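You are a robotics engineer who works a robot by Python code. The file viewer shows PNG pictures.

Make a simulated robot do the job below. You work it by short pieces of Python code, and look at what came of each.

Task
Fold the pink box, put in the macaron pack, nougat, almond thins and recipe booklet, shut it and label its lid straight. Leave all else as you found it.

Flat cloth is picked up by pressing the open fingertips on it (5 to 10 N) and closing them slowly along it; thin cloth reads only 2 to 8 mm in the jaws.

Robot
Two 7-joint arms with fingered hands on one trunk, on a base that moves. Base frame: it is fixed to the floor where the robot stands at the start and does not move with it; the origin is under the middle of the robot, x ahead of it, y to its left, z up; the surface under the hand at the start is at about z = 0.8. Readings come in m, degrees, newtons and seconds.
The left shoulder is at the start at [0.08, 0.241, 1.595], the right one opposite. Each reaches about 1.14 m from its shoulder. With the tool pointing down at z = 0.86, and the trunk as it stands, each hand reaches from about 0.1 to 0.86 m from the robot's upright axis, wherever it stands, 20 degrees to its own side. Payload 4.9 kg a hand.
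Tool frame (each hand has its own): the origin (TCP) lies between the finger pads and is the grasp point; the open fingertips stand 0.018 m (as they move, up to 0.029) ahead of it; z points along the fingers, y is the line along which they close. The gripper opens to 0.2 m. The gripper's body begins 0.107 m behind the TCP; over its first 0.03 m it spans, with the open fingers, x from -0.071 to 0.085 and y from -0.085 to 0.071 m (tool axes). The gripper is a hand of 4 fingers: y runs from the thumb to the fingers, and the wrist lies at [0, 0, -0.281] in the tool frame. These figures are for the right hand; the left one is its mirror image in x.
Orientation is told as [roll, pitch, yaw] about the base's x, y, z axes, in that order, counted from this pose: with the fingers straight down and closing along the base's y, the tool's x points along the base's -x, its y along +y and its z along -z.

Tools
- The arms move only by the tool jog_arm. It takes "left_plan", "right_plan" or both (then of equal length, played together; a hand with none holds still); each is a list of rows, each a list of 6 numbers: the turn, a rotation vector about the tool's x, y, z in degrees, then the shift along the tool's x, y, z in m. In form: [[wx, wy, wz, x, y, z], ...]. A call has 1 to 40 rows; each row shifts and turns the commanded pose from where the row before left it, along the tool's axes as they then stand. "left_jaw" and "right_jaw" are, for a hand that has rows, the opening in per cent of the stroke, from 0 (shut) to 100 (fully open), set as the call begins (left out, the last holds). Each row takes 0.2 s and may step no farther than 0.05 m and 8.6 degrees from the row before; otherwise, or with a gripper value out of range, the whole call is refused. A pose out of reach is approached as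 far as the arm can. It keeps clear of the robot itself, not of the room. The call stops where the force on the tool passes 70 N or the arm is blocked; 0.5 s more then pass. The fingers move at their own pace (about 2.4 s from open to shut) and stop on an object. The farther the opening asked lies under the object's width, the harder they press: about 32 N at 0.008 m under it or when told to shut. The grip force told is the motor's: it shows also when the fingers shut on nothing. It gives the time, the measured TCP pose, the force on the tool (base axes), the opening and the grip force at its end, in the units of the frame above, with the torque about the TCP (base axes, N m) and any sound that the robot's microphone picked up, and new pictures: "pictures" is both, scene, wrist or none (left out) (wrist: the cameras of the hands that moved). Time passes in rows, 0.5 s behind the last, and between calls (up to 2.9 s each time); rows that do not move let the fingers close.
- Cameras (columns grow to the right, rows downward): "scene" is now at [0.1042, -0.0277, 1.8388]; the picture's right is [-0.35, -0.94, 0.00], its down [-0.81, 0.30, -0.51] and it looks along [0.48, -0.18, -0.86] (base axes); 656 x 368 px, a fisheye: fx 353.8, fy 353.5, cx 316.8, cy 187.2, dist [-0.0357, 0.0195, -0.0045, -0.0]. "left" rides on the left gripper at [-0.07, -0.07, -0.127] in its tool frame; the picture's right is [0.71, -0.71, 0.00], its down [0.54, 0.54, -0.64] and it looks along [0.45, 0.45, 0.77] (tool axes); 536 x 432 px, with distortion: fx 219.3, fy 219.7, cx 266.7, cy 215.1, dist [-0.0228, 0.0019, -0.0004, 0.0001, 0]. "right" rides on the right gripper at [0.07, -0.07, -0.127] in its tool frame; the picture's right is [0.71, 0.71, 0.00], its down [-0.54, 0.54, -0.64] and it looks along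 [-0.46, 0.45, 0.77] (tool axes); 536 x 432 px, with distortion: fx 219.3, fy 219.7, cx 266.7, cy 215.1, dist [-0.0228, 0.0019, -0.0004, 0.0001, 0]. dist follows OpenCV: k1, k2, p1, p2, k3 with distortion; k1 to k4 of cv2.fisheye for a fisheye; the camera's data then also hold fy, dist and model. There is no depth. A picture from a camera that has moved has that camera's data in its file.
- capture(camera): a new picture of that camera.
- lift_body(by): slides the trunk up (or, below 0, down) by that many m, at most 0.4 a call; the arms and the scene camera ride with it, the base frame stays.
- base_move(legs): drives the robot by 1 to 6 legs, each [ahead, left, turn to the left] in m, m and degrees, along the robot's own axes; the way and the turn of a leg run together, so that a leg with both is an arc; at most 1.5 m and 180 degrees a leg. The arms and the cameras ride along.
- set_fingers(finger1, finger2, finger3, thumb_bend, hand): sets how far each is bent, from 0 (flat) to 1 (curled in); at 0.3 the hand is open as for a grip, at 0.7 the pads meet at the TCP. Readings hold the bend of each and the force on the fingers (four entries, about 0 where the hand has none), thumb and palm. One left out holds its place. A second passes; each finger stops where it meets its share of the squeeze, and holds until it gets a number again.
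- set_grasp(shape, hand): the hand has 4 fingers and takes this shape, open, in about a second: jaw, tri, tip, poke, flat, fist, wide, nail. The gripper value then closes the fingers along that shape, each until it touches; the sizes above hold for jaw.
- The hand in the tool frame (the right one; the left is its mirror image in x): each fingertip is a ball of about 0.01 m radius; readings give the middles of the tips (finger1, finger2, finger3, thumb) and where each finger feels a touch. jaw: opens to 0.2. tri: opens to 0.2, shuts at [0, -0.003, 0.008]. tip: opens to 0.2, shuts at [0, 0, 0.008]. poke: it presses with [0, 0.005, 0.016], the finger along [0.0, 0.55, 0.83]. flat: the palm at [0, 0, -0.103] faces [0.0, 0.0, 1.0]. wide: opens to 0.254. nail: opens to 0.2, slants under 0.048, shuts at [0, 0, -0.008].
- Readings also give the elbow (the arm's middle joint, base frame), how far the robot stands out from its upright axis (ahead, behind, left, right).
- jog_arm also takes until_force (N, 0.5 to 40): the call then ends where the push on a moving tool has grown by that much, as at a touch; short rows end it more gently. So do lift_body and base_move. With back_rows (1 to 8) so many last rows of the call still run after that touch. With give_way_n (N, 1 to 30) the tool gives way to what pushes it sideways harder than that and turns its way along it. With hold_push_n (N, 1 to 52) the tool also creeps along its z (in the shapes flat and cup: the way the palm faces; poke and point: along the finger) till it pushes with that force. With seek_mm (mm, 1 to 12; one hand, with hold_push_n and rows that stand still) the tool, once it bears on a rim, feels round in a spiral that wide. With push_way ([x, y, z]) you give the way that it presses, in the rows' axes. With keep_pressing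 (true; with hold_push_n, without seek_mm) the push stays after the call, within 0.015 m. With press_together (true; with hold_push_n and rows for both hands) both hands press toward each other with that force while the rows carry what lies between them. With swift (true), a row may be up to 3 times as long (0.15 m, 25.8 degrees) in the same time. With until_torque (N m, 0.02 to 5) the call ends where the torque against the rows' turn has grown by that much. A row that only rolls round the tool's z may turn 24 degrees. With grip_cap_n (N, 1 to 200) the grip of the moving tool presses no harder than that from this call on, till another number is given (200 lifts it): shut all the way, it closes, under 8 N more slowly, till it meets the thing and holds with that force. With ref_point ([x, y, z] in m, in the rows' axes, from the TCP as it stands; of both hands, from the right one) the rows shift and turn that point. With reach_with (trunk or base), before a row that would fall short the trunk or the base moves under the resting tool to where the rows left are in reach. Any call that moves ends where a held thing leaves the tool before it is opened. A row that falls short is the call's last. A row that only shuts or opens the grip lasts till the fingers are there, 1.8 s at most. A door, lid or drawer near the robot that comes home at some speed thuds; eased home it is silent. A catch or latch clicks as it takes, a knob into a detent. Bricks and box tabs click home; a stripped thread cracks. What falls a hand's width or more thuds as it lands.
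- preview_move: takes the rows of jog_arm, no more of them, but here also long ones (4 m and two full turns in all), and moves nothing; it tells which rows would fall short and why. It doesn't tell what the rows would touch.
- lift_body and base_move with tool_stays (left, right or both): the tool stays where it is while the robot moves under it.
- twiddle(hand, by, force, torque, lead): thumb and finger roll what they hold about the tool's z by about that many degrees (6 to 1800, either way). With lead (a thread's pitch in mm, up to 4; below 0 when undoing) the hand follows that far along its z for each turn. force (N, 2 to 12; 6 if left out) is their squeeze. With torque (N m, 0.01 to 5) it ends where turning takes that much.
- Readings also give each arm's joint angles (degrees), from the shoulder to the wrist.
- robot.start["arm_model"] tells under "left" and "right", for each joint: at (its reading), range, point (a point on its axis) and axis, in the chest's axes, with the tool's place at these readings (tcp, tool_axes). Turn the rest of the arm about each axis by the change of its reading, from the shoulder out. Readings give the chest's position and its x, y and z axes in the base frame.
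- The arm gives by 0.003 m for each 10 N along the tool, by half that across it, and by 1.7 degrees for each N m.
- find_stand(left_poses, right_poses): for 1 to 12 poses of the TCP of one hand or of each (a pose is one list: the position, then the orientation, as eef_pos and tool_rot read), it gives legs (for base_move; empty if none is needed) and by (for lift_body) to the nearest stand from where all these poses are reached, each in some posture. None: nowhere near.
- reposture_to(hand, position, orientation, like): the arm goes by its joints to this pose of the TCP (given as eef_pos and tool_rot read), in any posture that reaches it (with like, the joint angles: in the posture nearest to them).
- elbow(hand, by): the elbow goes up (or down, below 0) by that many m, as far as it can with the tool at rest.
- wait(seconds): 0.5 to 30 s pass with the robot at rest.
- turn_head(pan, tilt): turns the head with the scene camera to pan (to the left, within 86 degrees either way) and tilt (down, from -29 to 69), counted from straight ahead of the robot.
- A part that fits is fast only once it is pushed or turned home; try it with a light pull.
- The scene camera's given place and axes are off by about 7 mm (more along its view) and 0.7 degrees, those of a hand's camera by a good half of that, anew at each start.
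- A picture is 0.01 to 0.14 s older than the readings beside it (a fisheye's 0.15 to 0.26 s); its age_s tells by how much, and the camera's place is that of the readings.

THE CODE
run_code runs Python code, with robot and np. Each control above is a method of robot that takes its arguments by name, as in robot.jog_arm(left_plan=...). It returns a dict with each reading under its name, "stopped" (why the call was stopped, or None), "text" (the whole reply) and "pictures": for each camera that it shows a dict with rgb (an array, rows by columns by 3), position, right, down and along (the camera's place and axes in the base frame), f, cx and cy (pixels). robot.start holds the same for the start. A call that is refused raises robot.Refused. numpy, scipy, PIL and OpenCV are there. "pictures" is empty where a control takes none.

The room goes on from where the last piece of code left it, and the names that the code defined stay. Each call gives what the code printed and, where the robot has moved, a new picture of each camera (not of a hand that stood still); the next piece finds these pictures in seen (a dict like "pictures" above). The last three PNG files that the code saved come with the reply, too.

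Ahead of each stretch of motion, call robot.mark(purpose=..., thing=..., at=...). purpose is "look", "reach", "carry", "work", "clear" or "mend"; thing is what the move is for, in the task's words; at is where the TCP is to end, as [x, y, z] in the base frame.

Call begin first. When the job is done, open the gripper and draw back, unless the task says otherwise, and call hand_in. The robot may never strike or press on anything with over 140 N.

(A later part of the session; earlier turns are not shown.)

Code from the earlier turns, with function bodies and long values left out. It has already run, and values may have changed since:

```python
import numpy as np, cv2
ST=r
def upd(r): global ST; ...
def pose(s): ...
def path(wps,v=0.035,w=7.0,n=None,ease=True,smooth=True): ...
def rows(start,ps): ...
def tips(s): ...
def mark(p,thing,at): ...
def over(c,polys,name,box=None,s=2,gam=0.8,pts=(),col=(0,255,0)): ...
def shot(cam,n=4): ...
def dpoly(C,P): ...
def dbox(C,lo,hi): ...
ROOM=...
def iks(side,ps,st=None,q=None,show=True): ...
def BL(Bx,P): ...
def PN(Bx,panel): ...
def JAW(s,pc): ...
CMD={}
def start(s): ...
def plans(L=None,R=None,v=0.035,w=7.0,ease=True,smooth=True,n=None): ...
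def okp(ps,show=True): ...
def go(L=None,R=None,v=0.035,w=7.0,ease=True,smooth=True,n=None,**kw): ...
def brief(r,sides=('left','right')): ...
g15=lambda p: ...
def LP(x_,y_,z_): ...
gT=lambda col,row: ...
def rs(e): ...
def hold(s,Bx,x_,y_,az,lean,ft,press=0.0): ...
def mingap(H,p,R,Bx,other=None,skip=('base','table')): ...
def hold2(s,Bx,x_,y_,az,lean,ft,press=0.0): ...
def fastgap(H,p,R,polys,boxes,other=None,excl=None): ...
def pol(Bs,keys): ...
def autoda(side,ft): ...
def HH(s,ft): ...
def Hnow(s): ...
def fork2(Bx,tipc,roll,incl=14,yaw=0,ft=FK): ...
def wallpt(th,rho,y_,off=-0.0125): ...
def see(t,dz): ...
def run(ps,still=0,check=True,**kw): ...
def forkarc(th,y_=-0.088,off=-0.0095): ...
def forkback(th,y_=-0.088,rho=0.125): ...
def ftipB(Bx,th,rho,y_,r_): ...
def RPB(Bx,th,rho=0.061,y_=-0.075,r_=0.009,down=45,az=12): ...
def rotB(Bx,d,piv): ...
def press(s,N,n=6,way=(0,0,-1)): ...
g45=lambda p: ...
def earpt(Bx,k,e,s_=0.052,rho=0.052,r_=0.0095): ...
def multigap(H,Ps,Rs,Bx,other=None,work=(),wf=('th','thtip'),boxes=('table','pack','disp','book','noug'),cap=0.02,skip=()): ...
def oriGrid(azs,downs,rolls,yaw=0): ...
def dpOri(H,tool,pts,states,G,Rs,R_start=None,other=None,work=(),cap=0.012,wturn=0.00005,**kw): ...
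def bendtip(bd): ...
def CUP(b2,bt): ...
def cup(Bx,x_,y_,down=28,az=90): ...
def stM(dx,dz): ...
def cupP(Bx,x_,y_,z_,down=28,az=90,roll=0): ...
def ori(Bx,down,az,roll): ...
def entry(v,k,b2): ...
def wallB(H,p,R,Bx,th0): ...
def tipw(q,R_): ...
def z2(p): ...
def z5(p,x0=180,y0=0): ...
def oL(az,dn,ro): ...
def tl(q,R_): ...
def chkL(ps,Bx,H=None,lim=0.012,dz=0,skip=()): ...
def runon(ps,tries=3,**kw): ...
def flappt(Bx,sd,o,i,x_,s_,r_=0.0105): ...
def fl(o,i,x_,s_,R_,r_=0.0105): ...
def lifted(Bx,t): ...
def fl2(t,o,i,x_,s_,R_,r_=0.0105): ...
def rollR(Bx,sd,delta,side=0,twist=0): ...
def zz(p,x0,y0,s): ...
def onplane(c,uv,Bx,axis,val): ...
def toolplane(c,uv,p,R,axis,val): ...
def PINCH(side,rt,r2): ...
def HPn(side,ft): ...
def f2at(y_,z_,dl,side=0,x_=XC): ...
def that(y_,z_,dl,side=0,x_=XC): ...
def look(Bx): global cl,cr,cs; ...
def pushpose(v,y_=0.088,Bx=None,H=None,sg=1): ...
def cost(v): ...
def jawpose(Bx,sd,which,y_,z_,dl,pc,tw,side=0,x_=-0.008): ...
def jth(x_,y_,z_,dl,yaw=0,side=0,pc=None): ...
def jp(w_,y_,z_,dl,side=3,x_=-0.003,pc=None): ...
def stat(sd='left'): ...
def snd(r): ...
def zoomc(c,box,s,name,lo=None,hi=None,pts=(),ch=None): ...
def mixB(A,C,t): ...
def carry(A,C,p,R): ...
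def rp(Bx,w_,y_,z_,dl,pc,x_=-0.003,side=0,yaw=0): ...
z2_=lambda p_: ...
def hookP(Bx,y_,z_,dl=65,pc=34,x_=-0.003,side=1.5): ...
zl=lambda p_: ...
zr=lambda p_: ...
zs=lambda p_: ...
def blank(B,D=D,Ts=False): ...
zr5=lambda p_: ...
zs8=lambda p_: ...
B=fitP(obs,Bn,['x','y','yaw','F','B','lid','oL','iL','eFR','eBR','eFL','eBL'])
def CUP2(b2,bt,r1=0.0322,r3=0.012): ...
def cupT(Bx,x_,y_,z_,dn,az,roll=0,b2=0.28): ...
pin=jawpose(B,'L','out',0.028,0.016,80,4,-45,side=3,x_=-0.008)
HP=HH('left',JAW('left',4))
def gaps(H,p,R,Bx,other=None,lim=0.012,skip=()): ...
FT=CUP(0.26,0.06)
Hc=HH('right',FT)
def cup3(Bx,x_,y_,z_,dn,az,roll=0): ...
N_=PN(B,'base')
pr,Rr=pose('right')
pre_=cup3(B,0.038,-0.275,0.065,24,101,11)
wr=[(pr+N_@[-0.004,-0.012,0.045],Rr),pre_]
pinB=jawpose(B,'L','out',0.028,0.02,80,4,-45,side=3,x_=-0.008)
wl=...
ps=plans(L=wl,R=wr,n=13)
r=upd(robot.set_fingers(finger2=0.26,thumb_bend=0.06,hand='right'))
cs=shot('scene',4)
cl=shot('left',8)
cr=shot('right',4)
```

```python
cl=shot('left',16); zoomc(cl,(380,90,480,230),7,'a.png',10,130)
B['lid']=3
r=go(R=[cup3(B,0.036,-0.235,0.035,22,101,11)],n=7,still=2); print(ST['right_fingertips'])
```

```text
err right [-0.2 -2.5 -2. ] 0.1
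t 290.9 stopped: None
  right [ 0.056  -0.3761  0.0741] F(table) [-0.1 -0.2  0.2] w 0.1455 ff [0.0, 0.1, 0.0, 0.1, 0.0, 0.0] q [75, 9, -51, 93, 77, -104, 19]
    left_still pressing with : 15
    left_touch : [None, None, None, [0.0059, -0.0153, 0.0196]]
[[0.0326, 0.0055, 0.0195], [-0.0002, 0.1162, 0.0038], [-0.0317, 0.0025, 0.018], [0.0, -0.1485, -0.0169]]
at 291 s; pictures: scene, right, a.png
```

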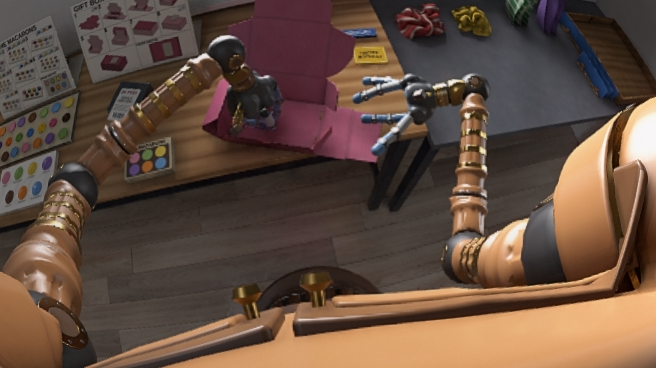

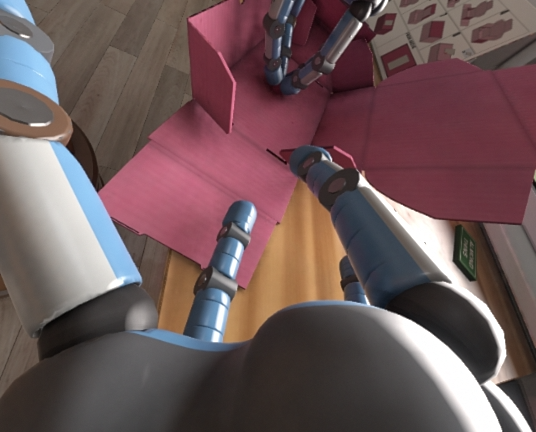

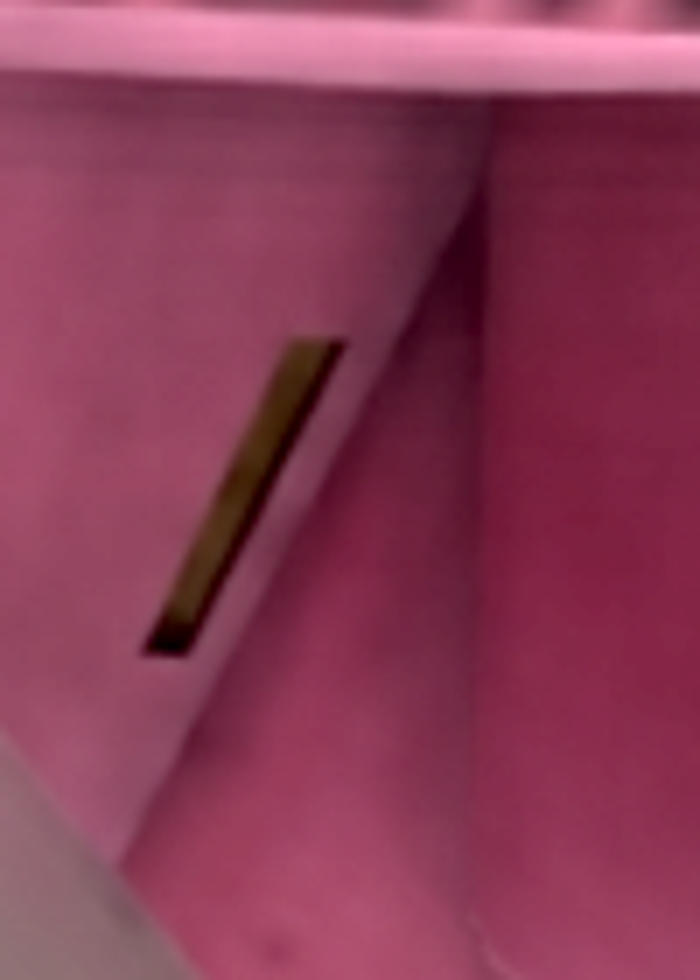

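```python
FT=ST['right_fingertips']; Hc=HH('right',FT); HLn=(Hnow('left'),*pose('left'))
wpc=[cup3(B,0.032,-0.16,0.020,18,101,11),cup3(B,0.028,-0.120,0.018,17,100,11),cup3(B,0.009,-0.100,0.017,17,95,5),cup3(B,0.001,-0.088,0.016,17.5,90,0)]
ps=plans(R=wpc,v=0.014,w=4); th=B['B']; print(okp(ps))
for p_,R_ in ps['right']:
    th=wallB(Hc,p_,R_,B,th); g_=gaps(Hc,p_,R_,{**B,'B':th},HLn,lim=0.005,skip=('table','tR'))
    if g_: print(round(th),g_)
mark('mend','pink box back wall',wpc[-1][0])
r=runon(ps,until_force=14); snd(r)
cs=shot('scene',4); cr=shot('right',4); cl=shot('left',4)
Bx={**B,'B':th}
over(cl,blank(Bx),'l.png',s=2); over(cr,blank(Bx),'r.png',s=2); print(BL(B,tips('right')).round(4),ST['right_touch'])
```

```text
{'right': 14} ['every row is in reach']
True
49 {'eBR:f3': 5}
55 {'B:f2': -1, 'eBR:f2': -1}
66 {'B:f2': -1, 'eBR:f2': -1}
74 {'base:f3': 4, 'B:f2': -2, 'lid:f2': 5, 'eBR:f2': -2}
79 {'base:f3': 4, 'B:f2': -1, 'lid:f2': 5, 'eFR:f3': 4, 'eBR:f2': -1}
  err right [0.5 1.1 0.2] 0.5
t 298.0 stopped: None
  right [ 0.0702 -0.2233  0.0568] F(table) [-0.5 -2.1 -0.7] w 0.1455 ff [0.1, 1.8, 0.1, 0.0, 0.0, 0.0] q [71, -10, -50, 101, 65, -92, 5]
    left_still pressing with : 15
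    left_touch : [None, None, [0.0111, -0.0049, 0.0169], [0.0051, -0.0135, 0.019]]
    right_touch : [None, [0.0023, 0.1053, -0.026], None, None]
SOUND: []
[[ 0.0026 -0.0665  0.0779]
 [ 0.1174 -0.0943  0.0494]
 [-0.0009 -0.0873  0.0171]
 [-0.1516 -0.1107  0.0592]] [None, [0.0023, 0.1053, -0.026], None, None]
at 298 s; pictures: scene, right, l.png, r.png
```

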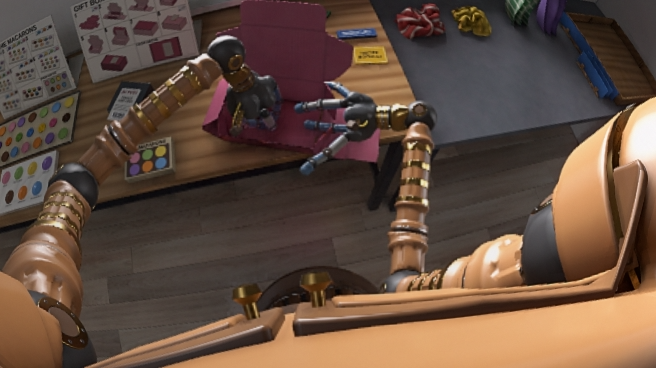

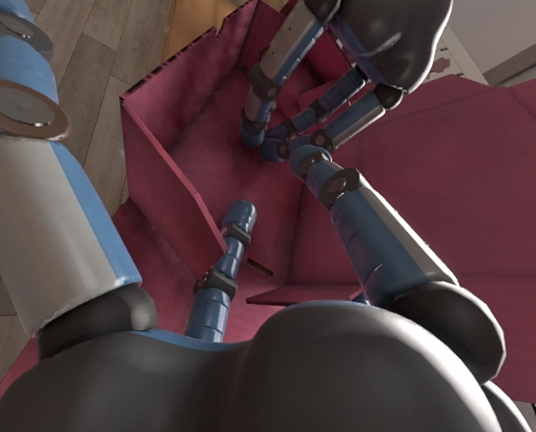

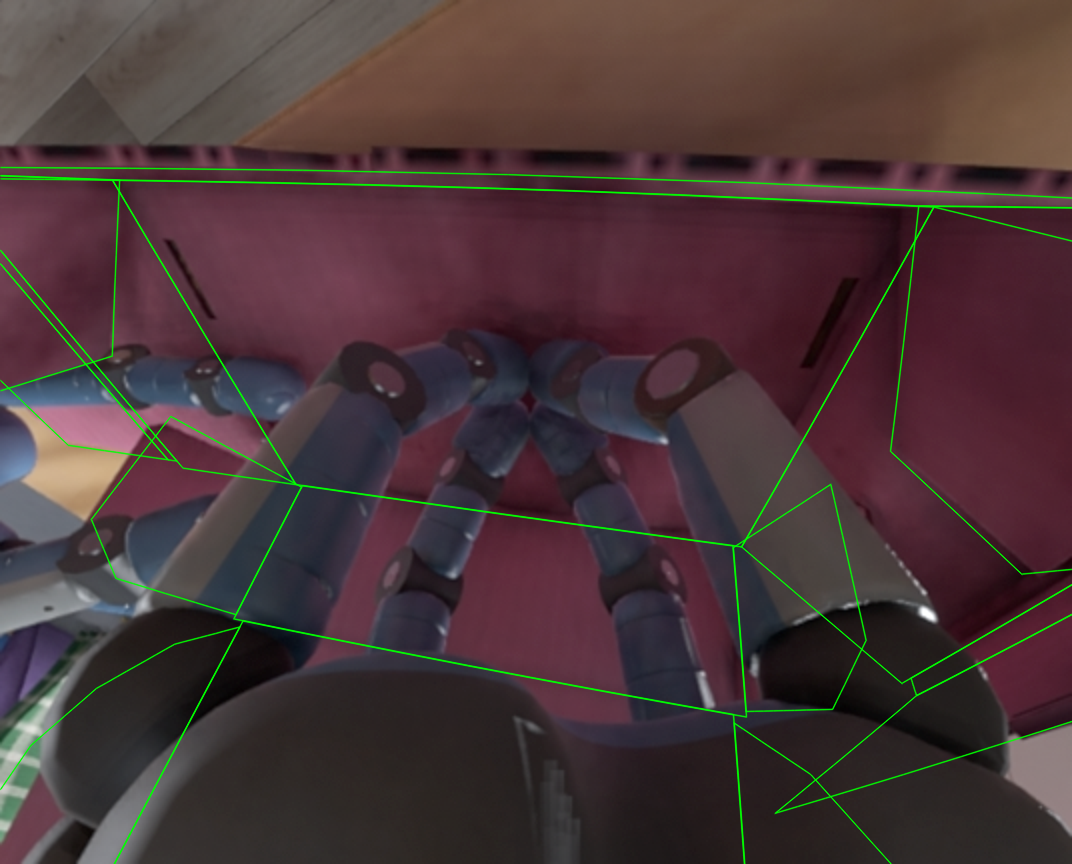

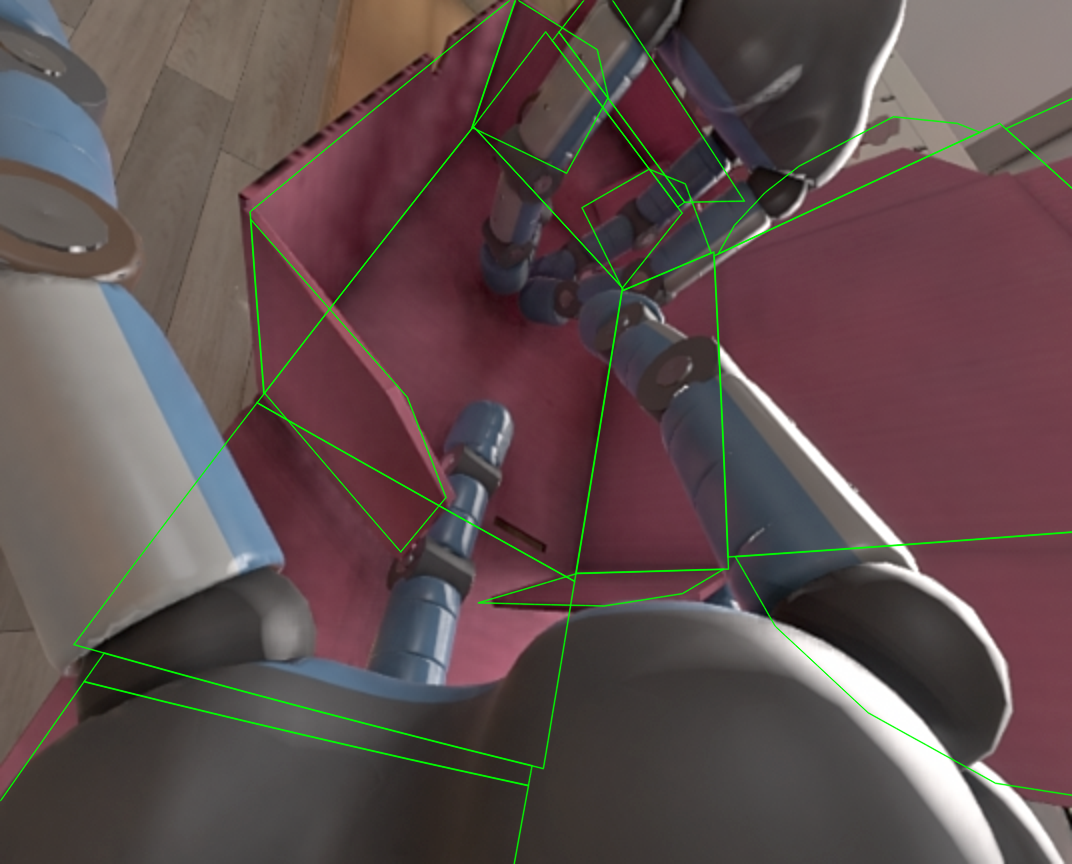

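```python
p,R=pose('right'); N_=PN(B,'base')
r=upd(robot.jog_arm(right_plan=rows((p,R),[(p+N_@[0.003,0,-0.004],R)])+[[0.]*6]*7,hold_push_n=26,keep_pressing=True,push_way=[float(v) for v in R.T@np.array([0,0,-1.])])); CMD.pop('right',None); brief(r,('right',))
print(BL(B,tips('right')).round(4))
r=upd(robot.set_fingers(finger2=0.40,thumb_bend=0.39,hand='right')); brief(r,('right',)); snd(r)
print(BL(B,tips('right')).round(4),ST['right_bend'])
cs=shot('scene',4); cr=shot('right',4); cl=shot('left',4)
Bx={**B,'B':88,'F':88}
over(cl,blank(Bx),'l.png',s=2); over(cr,blank(Bx),'r.png',s=2)
```

```text
t 300.1 stopped: None
  right [ 0.0721 -0.2272  0.041 ] F(table) [-2.3 -2.4 19.4] w 0.1455 ff [0.0, 1.6, 22.9, 0.1, 0.0, 0.0] q [71, -9, -50, 100, 63, -90, 4]
    left_still pressing with : 15
    left_touch : [None, None, [0.0122, -0.0047, 0.0179], [0.006, -0.0129, 0.0173]]
    right_still pressing with : 26
    right_touch : [None, [0.0014, 0.108, -0.025], [-0.0567, 0.0014, -0.0433], None]
[[ 0.0058 -0.0683  0.0609]
 [ 0.1255 -0.0997  0.0324]
 [ 0.0022 -0.0904  0.0152]
 [-0.1485 -0.1129  0.0433]]
t 301.4 stopped: None
  right [ 0.0721 -0.2273  0.0412] F(table) [-1.8 -2.4 22.4] w 0.0877 ff [0.0, 3.1, 21.4, 0.0, 2.7, 0.1] q [71, -9, -50, 100, 63, -90, 4]
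    left_still pressing with : 15
    left_touch : [None, None, [0.0108, -0.0065, 0.0142], [0.0057, -0.0126, 0.0177]]
    right_touch : [None, [0.0036, 0.1006, -0.0236], [-0.0569, 0.0012, -0.0435], [0.0015, -0.0817, -0.019]]
SOUND: []
[[ 0.0061 -0.0685  0.0612]
 [ 0.1164 -0.0957  0.0341]
 [ 0.0034 -0.0896  0.0142]
 [-0.0921 -0.0888  0.0347]] [0.57, 0.26, 0.63, 0.39]
at 301 s; pictures: scene, right, l.png, r.png
```

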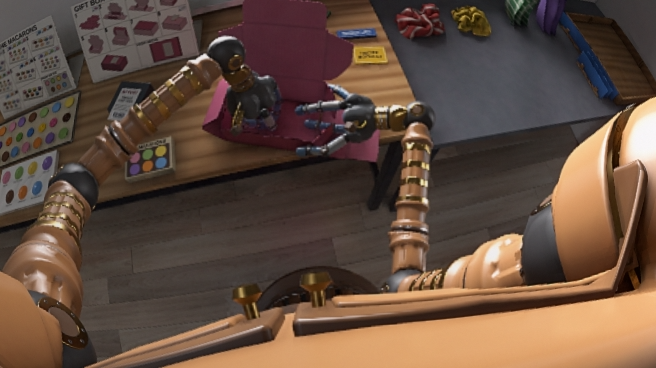

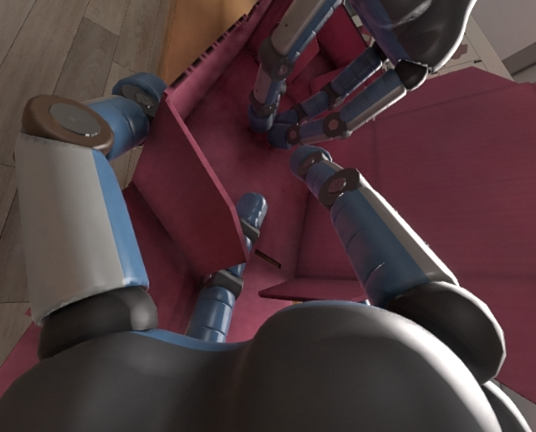

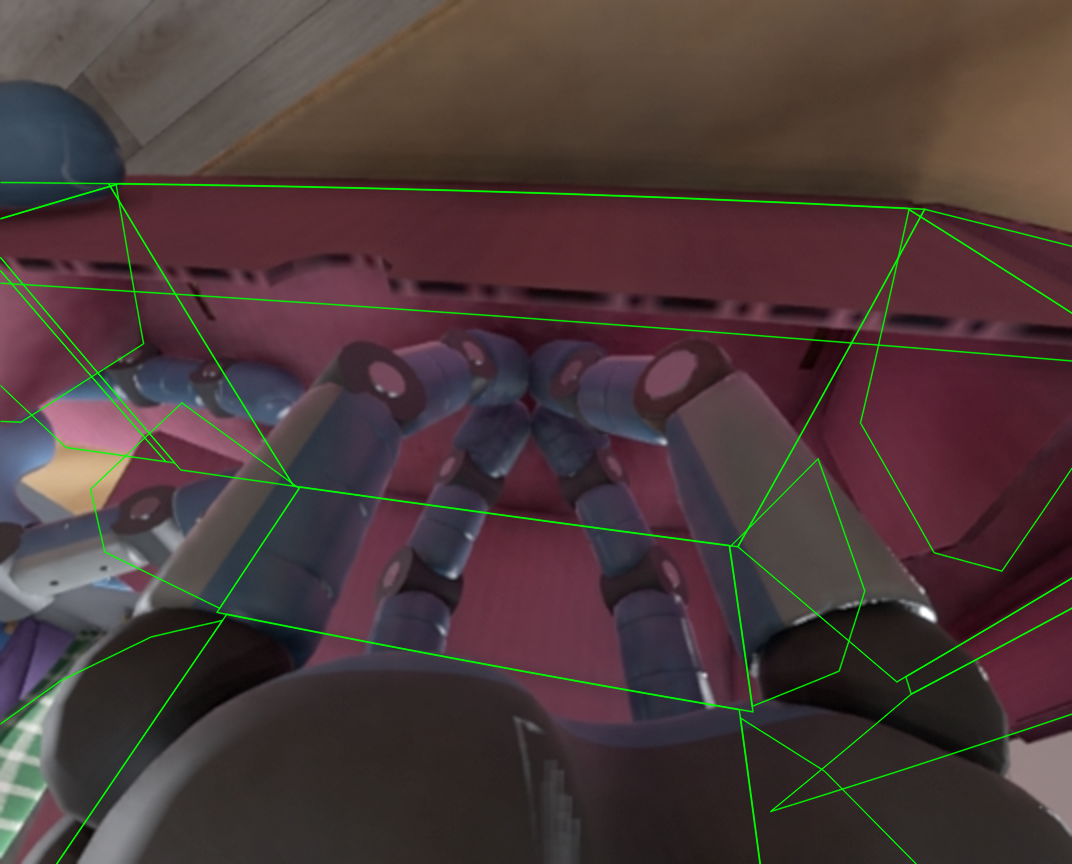

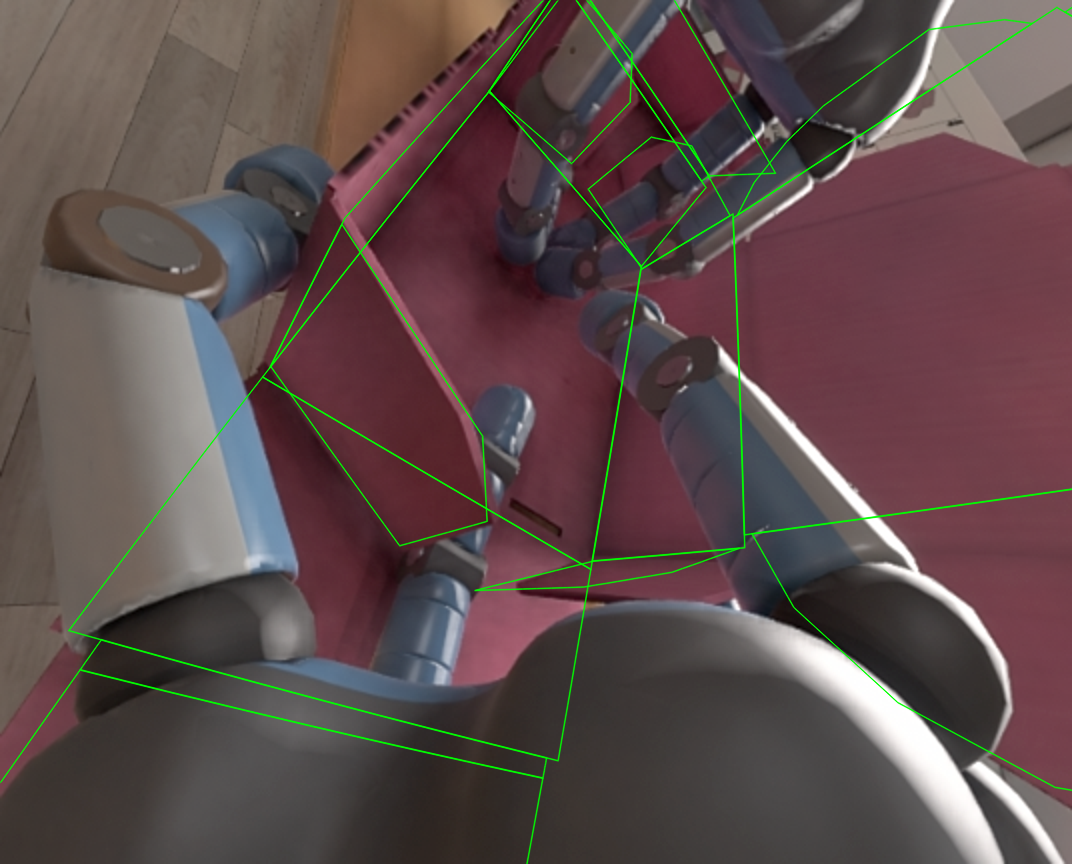

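```python
for k in range(3):
    r=upd(robot.set_fingers(finger2=0.45,thumb_bend=0.405,hand='right')); tp=BL(B,tips('right')); print(r['t'],tp[1].round(4),tp[3].round(4),ST['right_bend'],ST['right_finger forces'],ST['right_force'])
    if tp[1][0]<0.099: break
cs=shot('scene',4); cr=shot('right',4); cl=shot('left',4)
Bx={**B,'B':88,'F':89}
over(cl,blank(Bx),'l.png',s=2); over(cr,blank(Bx),'r.png',s=2)
```

```text
302.7 [ 0.1095 -0.0921  0.035 ] [-0.0869 -0.0912  0.0352] [0.57, 0.3, 0.63, 0.42] [0.1, 2.1, 22.3, 0.0, 1.3, 0.0] [-3.6, -0.9, 22.5]
303.8 [ 0.1004 -0.0898  0.035 ] [-0.1023 -0.096   0.0376] [0.57, 0.34, 0.63, 0.42] [0.0, 3.4, 20.3, 0.1, 1.6, 0.0] [-3.2, -1.9, 22.0]
304.8 [ 0.0945 -0.09    0.0331] [-0.1079 -0.0967  0.0372] [0.57, 0.36, 0.63, 0.4] [0.0, 4.2, 21.0, 0.0, 0.2, 0.1] [0.0, -2.4, 22.6]
at 305 s; pictures: scene, right, l.png, r.png
```

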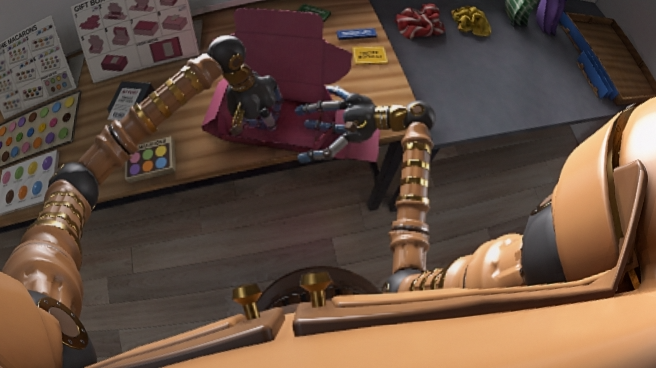

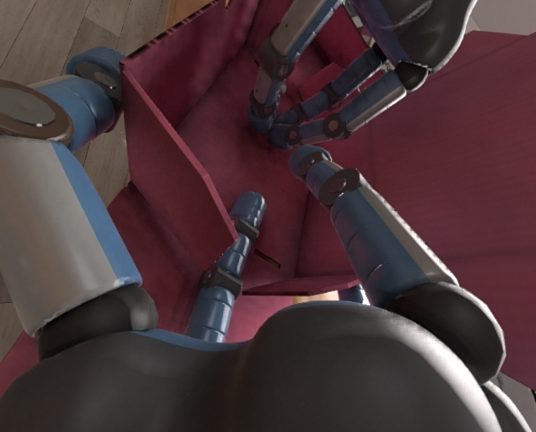

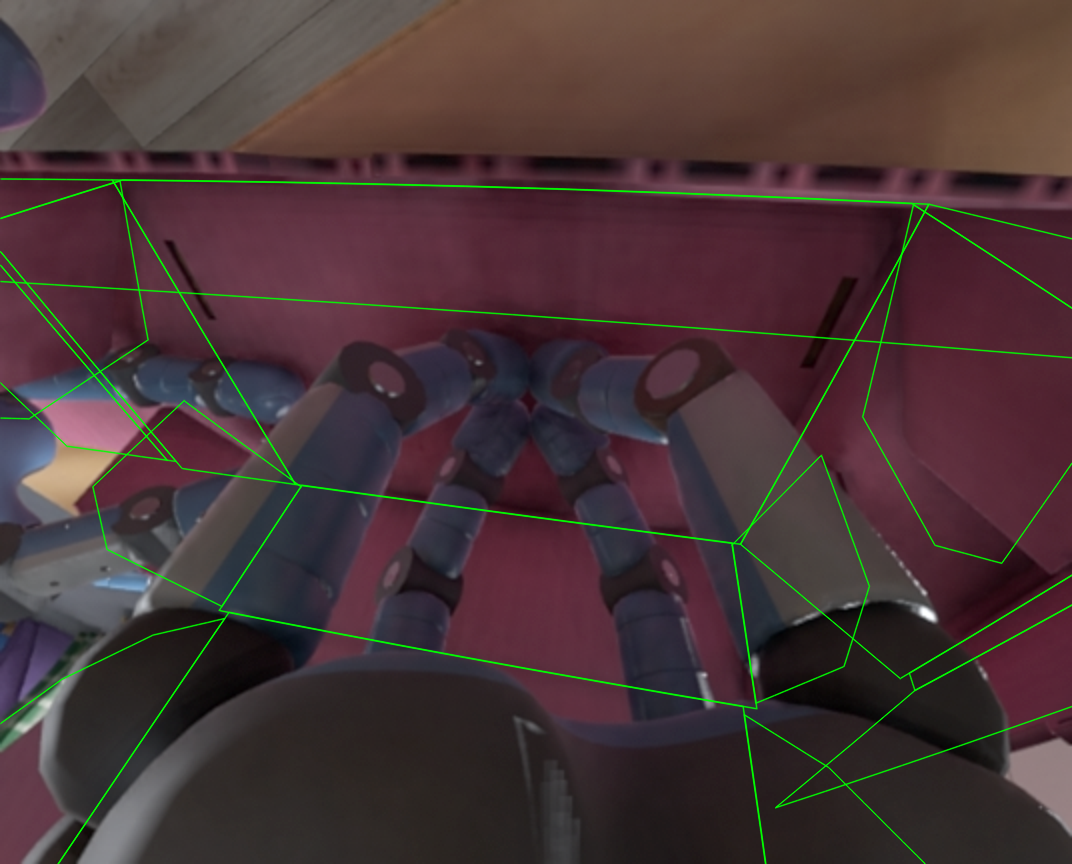

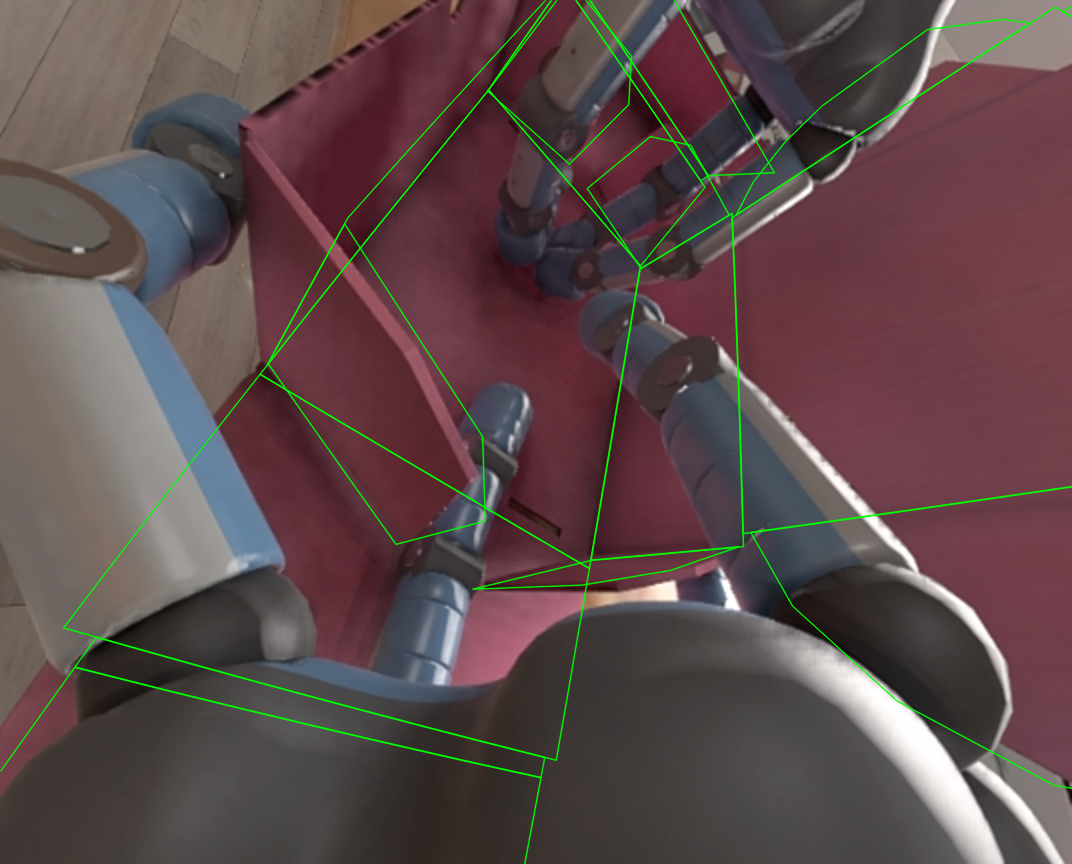

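```python
r=upd(robot.set_fingers(finger2=0.42,thumb_bend=0.43,hand='right')); tp=BL(B,tips('right')); print(r['t'],tp[1].round(4),tp[3].round(4),ST['right_bend'],ST['right_finger forces'],ST['right_force'])
cs=shot('scene',4); cr=shot('right',4); cl=shot('left',4)
over(cl,blank(Bx),'l.png',s=2); over(cr,blank(Bx),'r.png',s=2)
```

```text
306.1 [ 0.0933 -0.0902  0.0355] [-0.0863 -0.0907  0.0357] [0.57, 0.36, 0.63, 0.42] [0.1, 4.2, 20.9, 0.1, 12.1, 0.1] [-7.9, -1.2, 23.2]
at 306 s; pictures: scene, right, l.png, r.png
```

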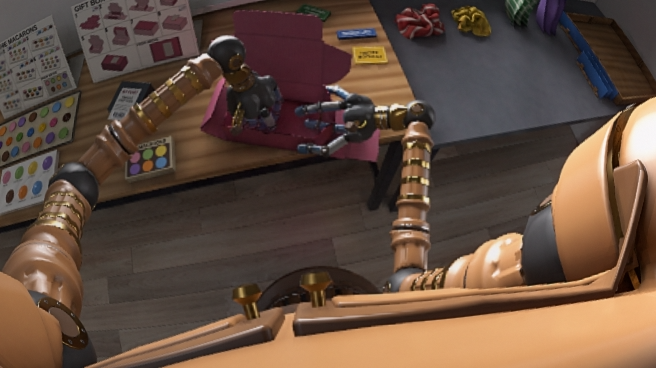

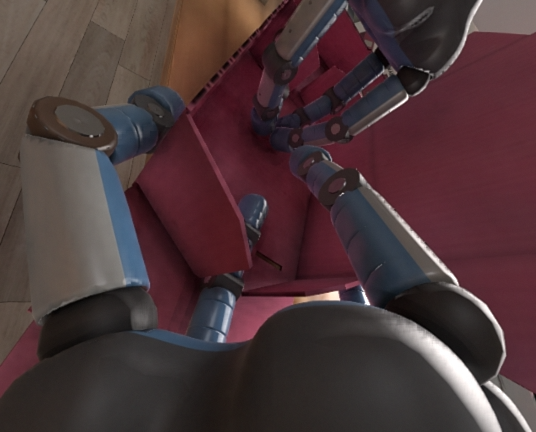

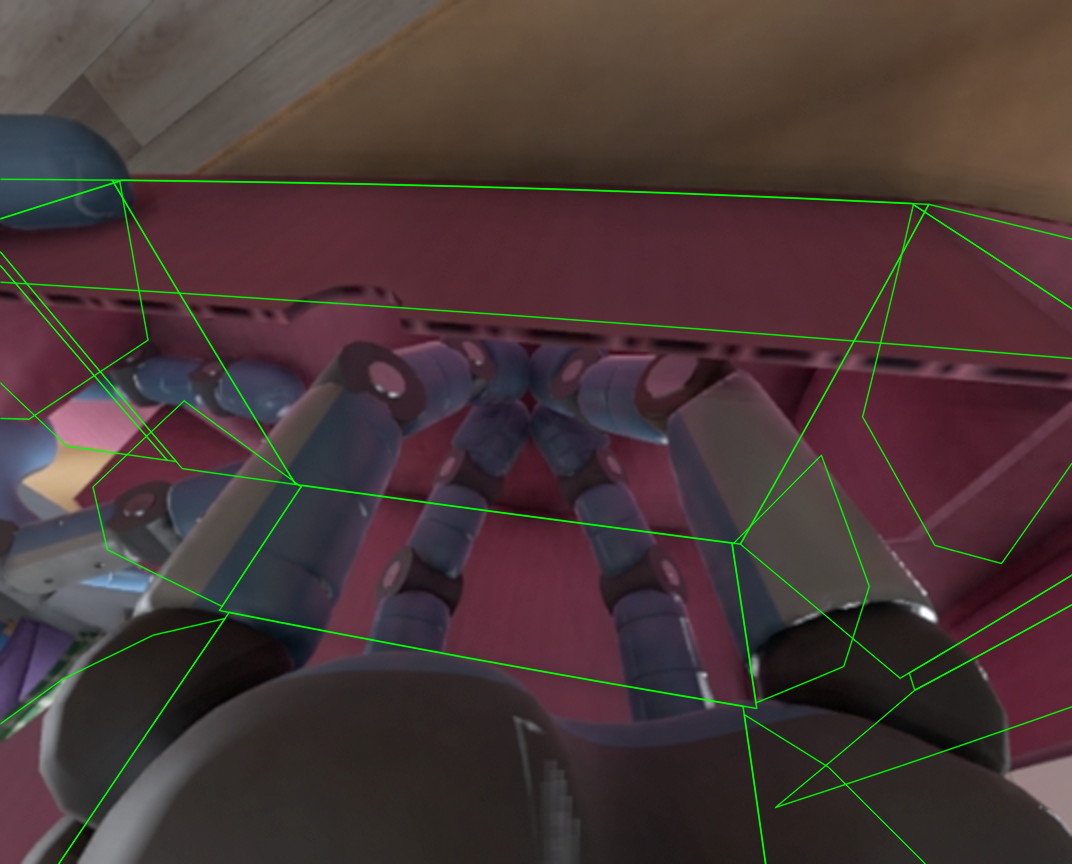

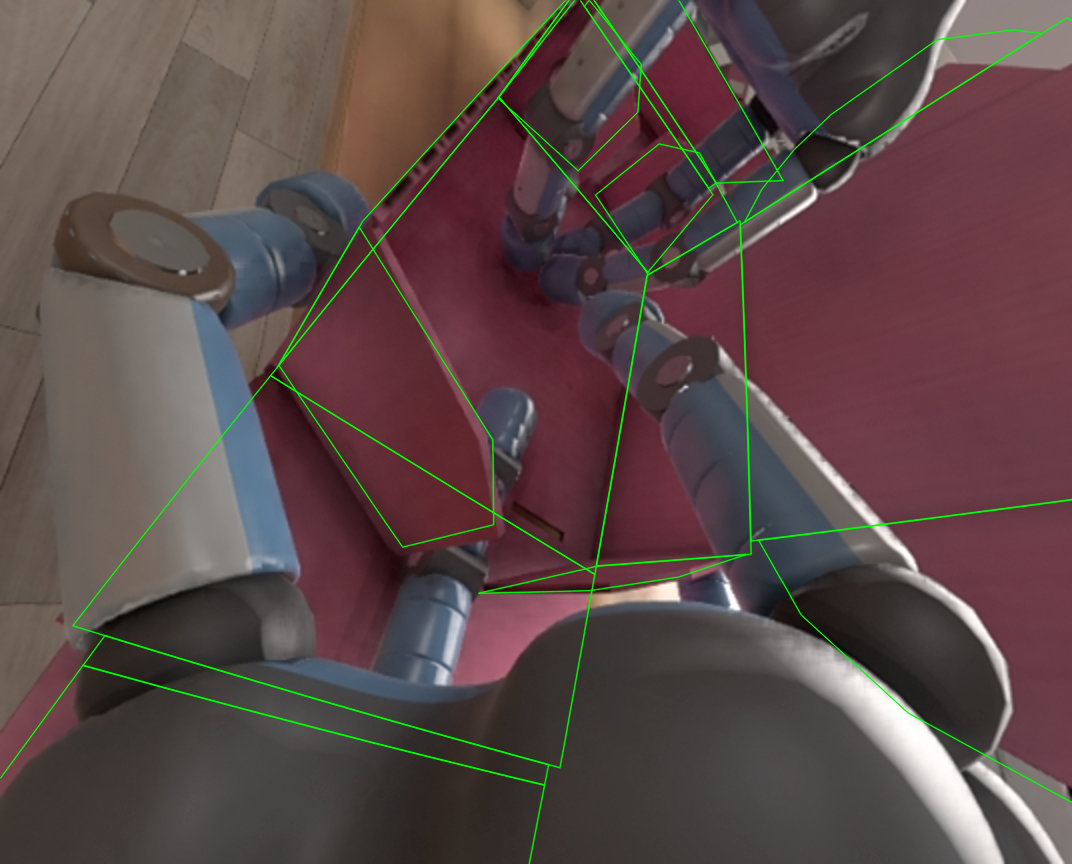

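```python
B.update(F=91,B=88,lid=0,oL=40,iL=98,eFL=78,eBL=80,eFR=68,eBR=60)
B2={**B,'x':0.103,'y':-0.19,'yaw':-16}
pr,Rr=pose('right'); pl,Rl=pose('left'); N_=PN(B,'base'); PC=45
def lp(Bx,w_,y_,z_,dl,pc=None,x_=-0.004,side=0): return jawpose(Bx,'L',w_,y_,z_,dl,pc or PC,-45,side=side,x_=x_)
n=20; ts=np.r_[0,0,0,0,(1-np.cos(np.linspace(0,np.pi,11)[1:]))/2,[1.]*6]
lz=np.r_[0,0,0.003,0.006,[0.006]*(n-4)]
psR=[(lambda P_:(P_[0]+[0,0,z_],P_[1]))(carry(B,mixB(B,B2,t),pr,Rr)) for t,z_ in zip(ts,lz)]
wl=[(pl,Rl),(pl+[0,0,0.075],Rl),lp(B,'out',0.10,0.135,68,x_=-0.016,side=3),lp(B,'out',0.235,0.115,42,x_=-0.014),lp(B,'out',0.250,0.05,25,x_=-0.008)]
psL=[carry(B,mixB(B,B2,t),*P_) for t,P_ in zip(ts,path(wl,n=n))]
ps={'left':psL,'right':psR}; CMD.clear()
print(okp(ps)); print(np.abs(np.array(rows(pose('left'),psL))).max(0).round(3))
Hr=Hnow('right')
for i in range(n):
    for pc_ in (4,45) if i>3 else (4,min(45,4+8*i)):
        g_=gaps(HH('left',JAW('left',pc_)),psL[i][0]-[0,0,0.006],psL[i][1],mixB(B,B2,ts[i]),(Hr,*psR[i]),lim=0.012)
        if g_: print(i,pc_,g_)
iks('left',psL); iks('right',psR)
```

```text
{'left': 20, 'right': 20} ['every row is in reach']
True
[2.929 2.929 1.146 0.014 0.012 0.023]
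0 4 {'base:f1': 5, 'base:f2': 6, 'base:f3': 3, 'base:th': 1, 'table:f1': 7, 'table:f2': 9, 'table:f3': 5, 'table:th': 4}
0 4 {'base:f1': 5, 'base:f2': 6, 'base:f3': 3, 'base:th': 1, 'table:f1': 7, 'table:f2': 9, 'table:f3': 5, 'table:th': 4}
8 45 {'iL:f3': 11, 'iL:th': 9}
9 45 {'iL:f3': 6, 'iL:th': 3}
19 4 {'disp:palm': 7}
19 45 {'disp:palm': 7}
left ik [ 44.  45. -66.  58. 105. -95. -55.] err 0.0001
right ik [ 70.   3. -52.  93.  73. -94.   4.] err 0.0002
at 306 s; pictures: scene
```

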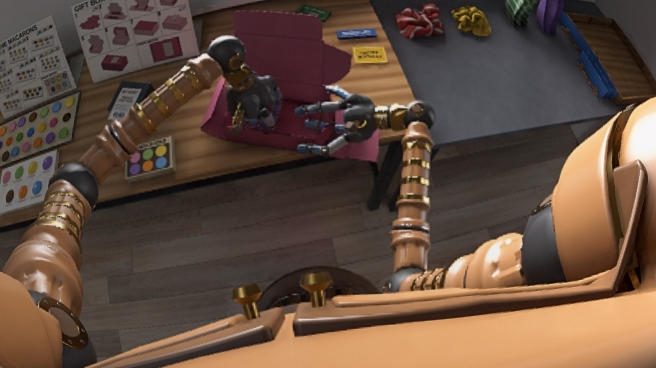

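```python
B2={**B,'x':0.103,'y':-0.197,'yaw':-14}
psR=[(lambda P_:(P_[0]+[0,0,z_],P_[1]))(carry(B,mixB(B,B2,t),pr,Rr)) for t,z_ in zip(ts,lz)]
wl=[(pl,Rl),(pl+[0,0,0.085],Rl),lp(B,'out',0.10,0.152,68,x_=-0.016,side=3),lp(B,'out',0.232,0.125,42,x_=-0.014),lp(B,'out',0.243,0.058,26,x_=-0.008)]
psL=[carry(B,mixB(B,B2,t),*P_) for t,P_ in zip(ts,path(wl,n=n))]
ps={'left':psL,'right':psR}
for i in range(3,n):
    g_=gaps(HH('left',JAW('left',45)),psL[i][0]-[0,0,0.006],psL[i][1],mixB(B,B2,ts[i]),(Hr,*psR[i]),lim=0.012)
    if g_: print(i,g_)
mark('mend','pink box left side wall',psL[-1][0])
r=runon(ps,left_jaw=45); snd(r)
B=dict(B2)
r=press('right',28,n=5)
cs=shot('scene',4); cr=shot('right',8); cl=shot('left',8)
over(cs,blank(B),'s.png',box=(170,0,430,200),s=4,gam=0.7); over(cl,blank(B),'l.png',s=2); over(cr,blank(B),'r.png',s=2); print(BL(B,tips('left')).round(4))
```

```text
err left [-0.3 -0.5 -9.8] 0.2
  err right [ 0.9  4.3 -4. ] 1.0
t 311.1 stopped: None
  left [0.1513 0.0307 0.0907] F(table) [-0.2 -0.1  0.3] w 0.0916 ff [0.0, 0.0, 0.1, 0.1, 0.0, 0.0] q [49, 42, -68, 66, 102, -92, -50]
  right [ 0.0773 -0.2871  0.044 ] F(table) [-1.4  6.  15.5] w 0.0752 ff [0.0, 5.8, 18.4, 0.0, 12.0, 0.0] q [69, 4, -51, 91, 74, -94, 2]
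    right_touch : [None, [-0.0012, 0.0896, 0.0083], [-0.0573, 0.0032, -0.0436], [0.0004, -0.0724, 0.0091]]
SOUND: []
t 312.5 stopped: None
  right [ 0.0779 -0.2869  0.043 ] F(table) [-0.1  5.6 24.5] w 0.0752 ff [0.0, 6.1, 23.5, 0.0, 12.9, 0.0] q [69, 4, -51, 91, 74, -94, 2]
    right_still pressing with : 28
    right_touch : [None, [-0.0002, 0.0881, 0.0087], [-0.0569, 0.003, -0.0439], [-0.0001, -0.0723, 0.0085]]
[[-0.0464  0.2096  0.1204]
 [ 0.0314  0.2105  0.1198]
 [ 0.031   0.243   0.0509]
 [-0.0459  0.244   0.0501]]
at 313 s; pictures: scene, right, left, s.png, l.png, r.png
```

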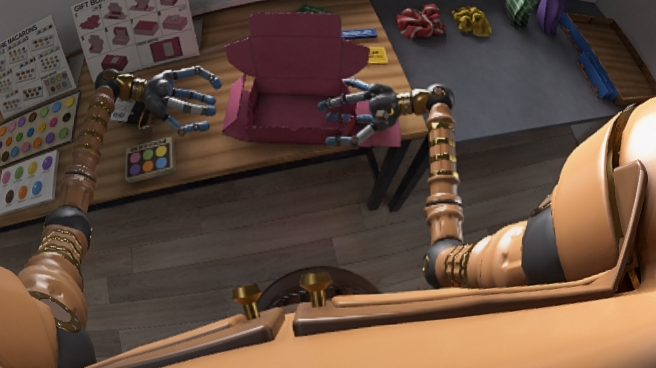

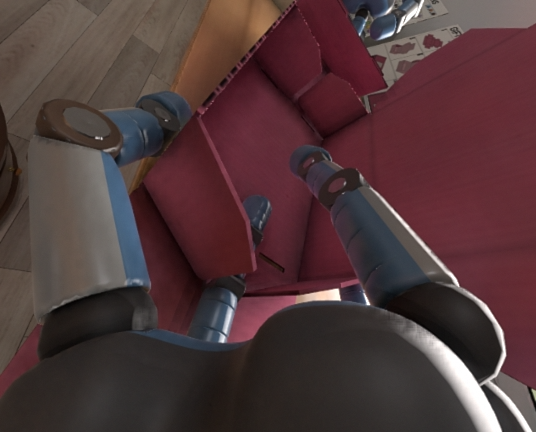

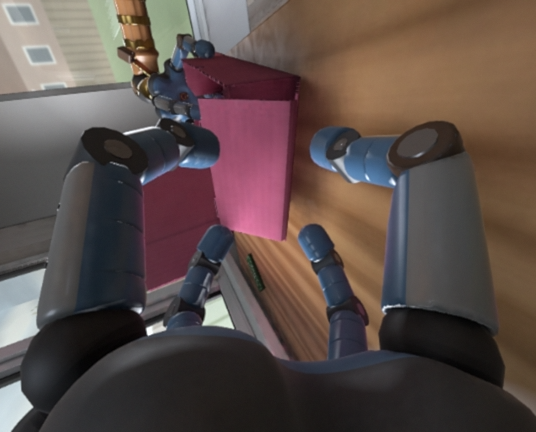

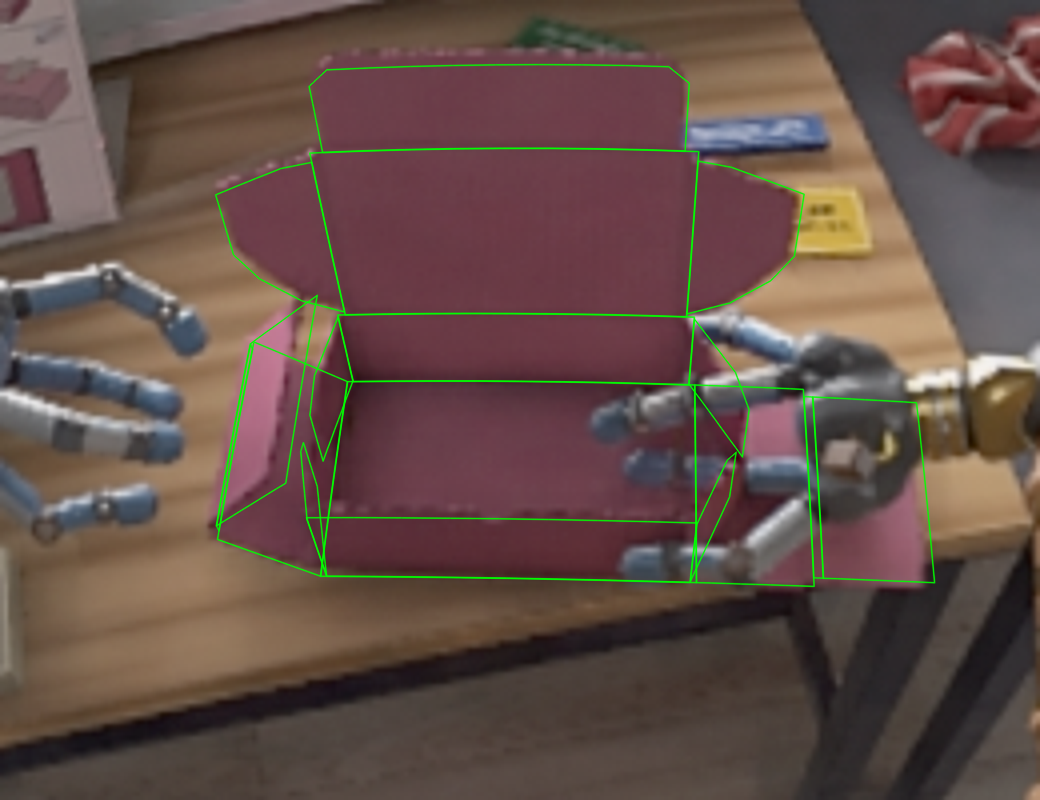

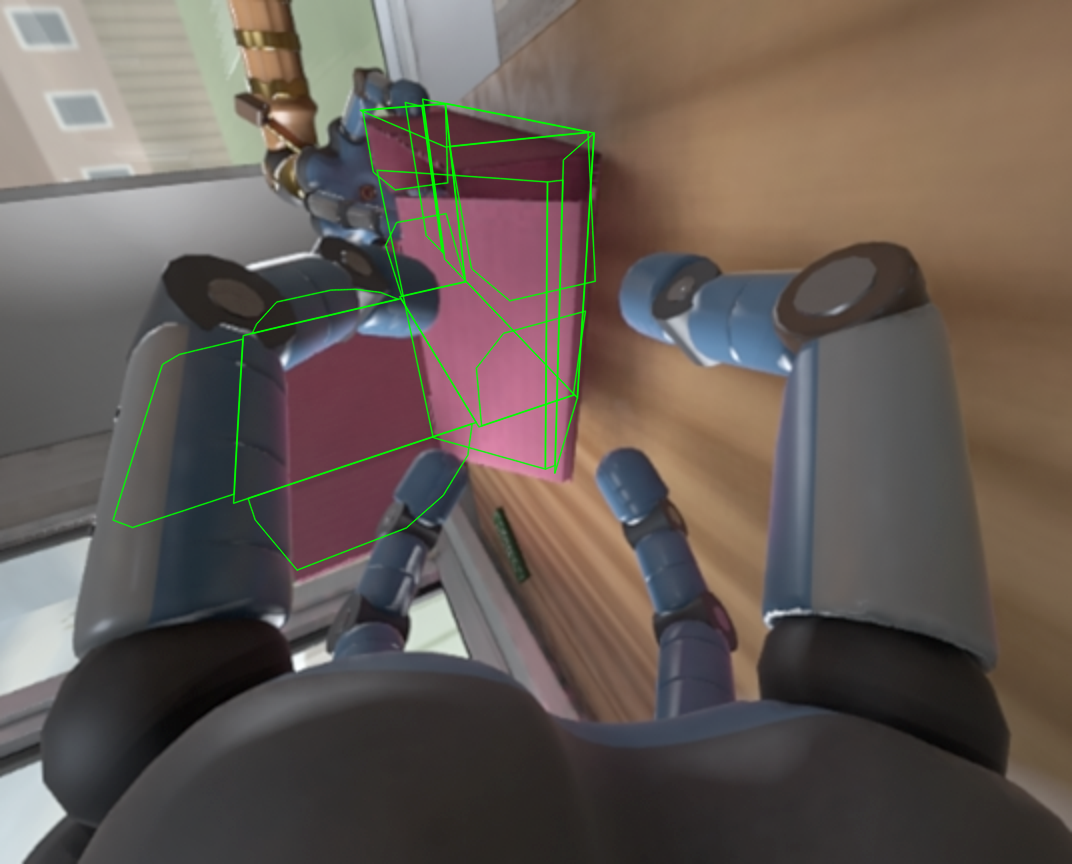

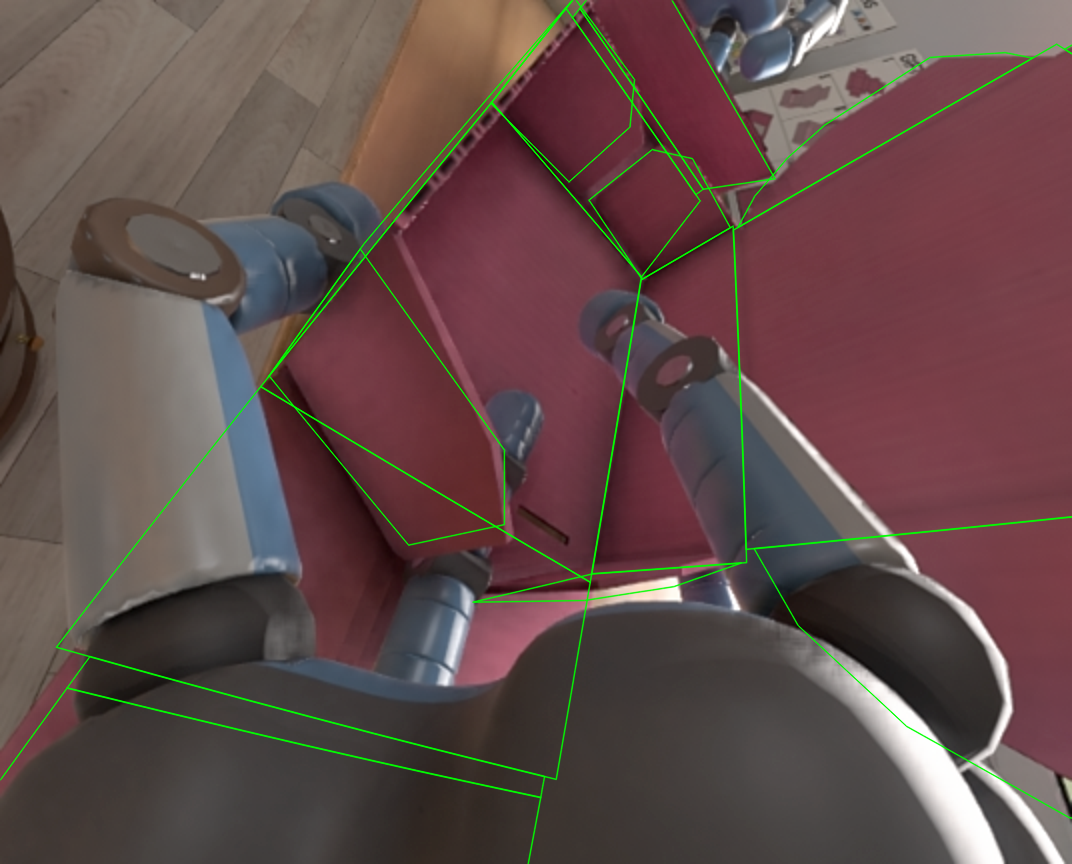

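```python
over(cl,[],'a.png',box=(180,50,320,250),s=5,gam=0.6)
over(cr,[],'b.png',box=(240,0,400,160),s=6,gam=0.55)
over(cs,[],'c.png',box=(215,65,295,150),s=10,gam=0.55)
```

```text
at 313 s; pictures: a.png, b.png, c.png
```

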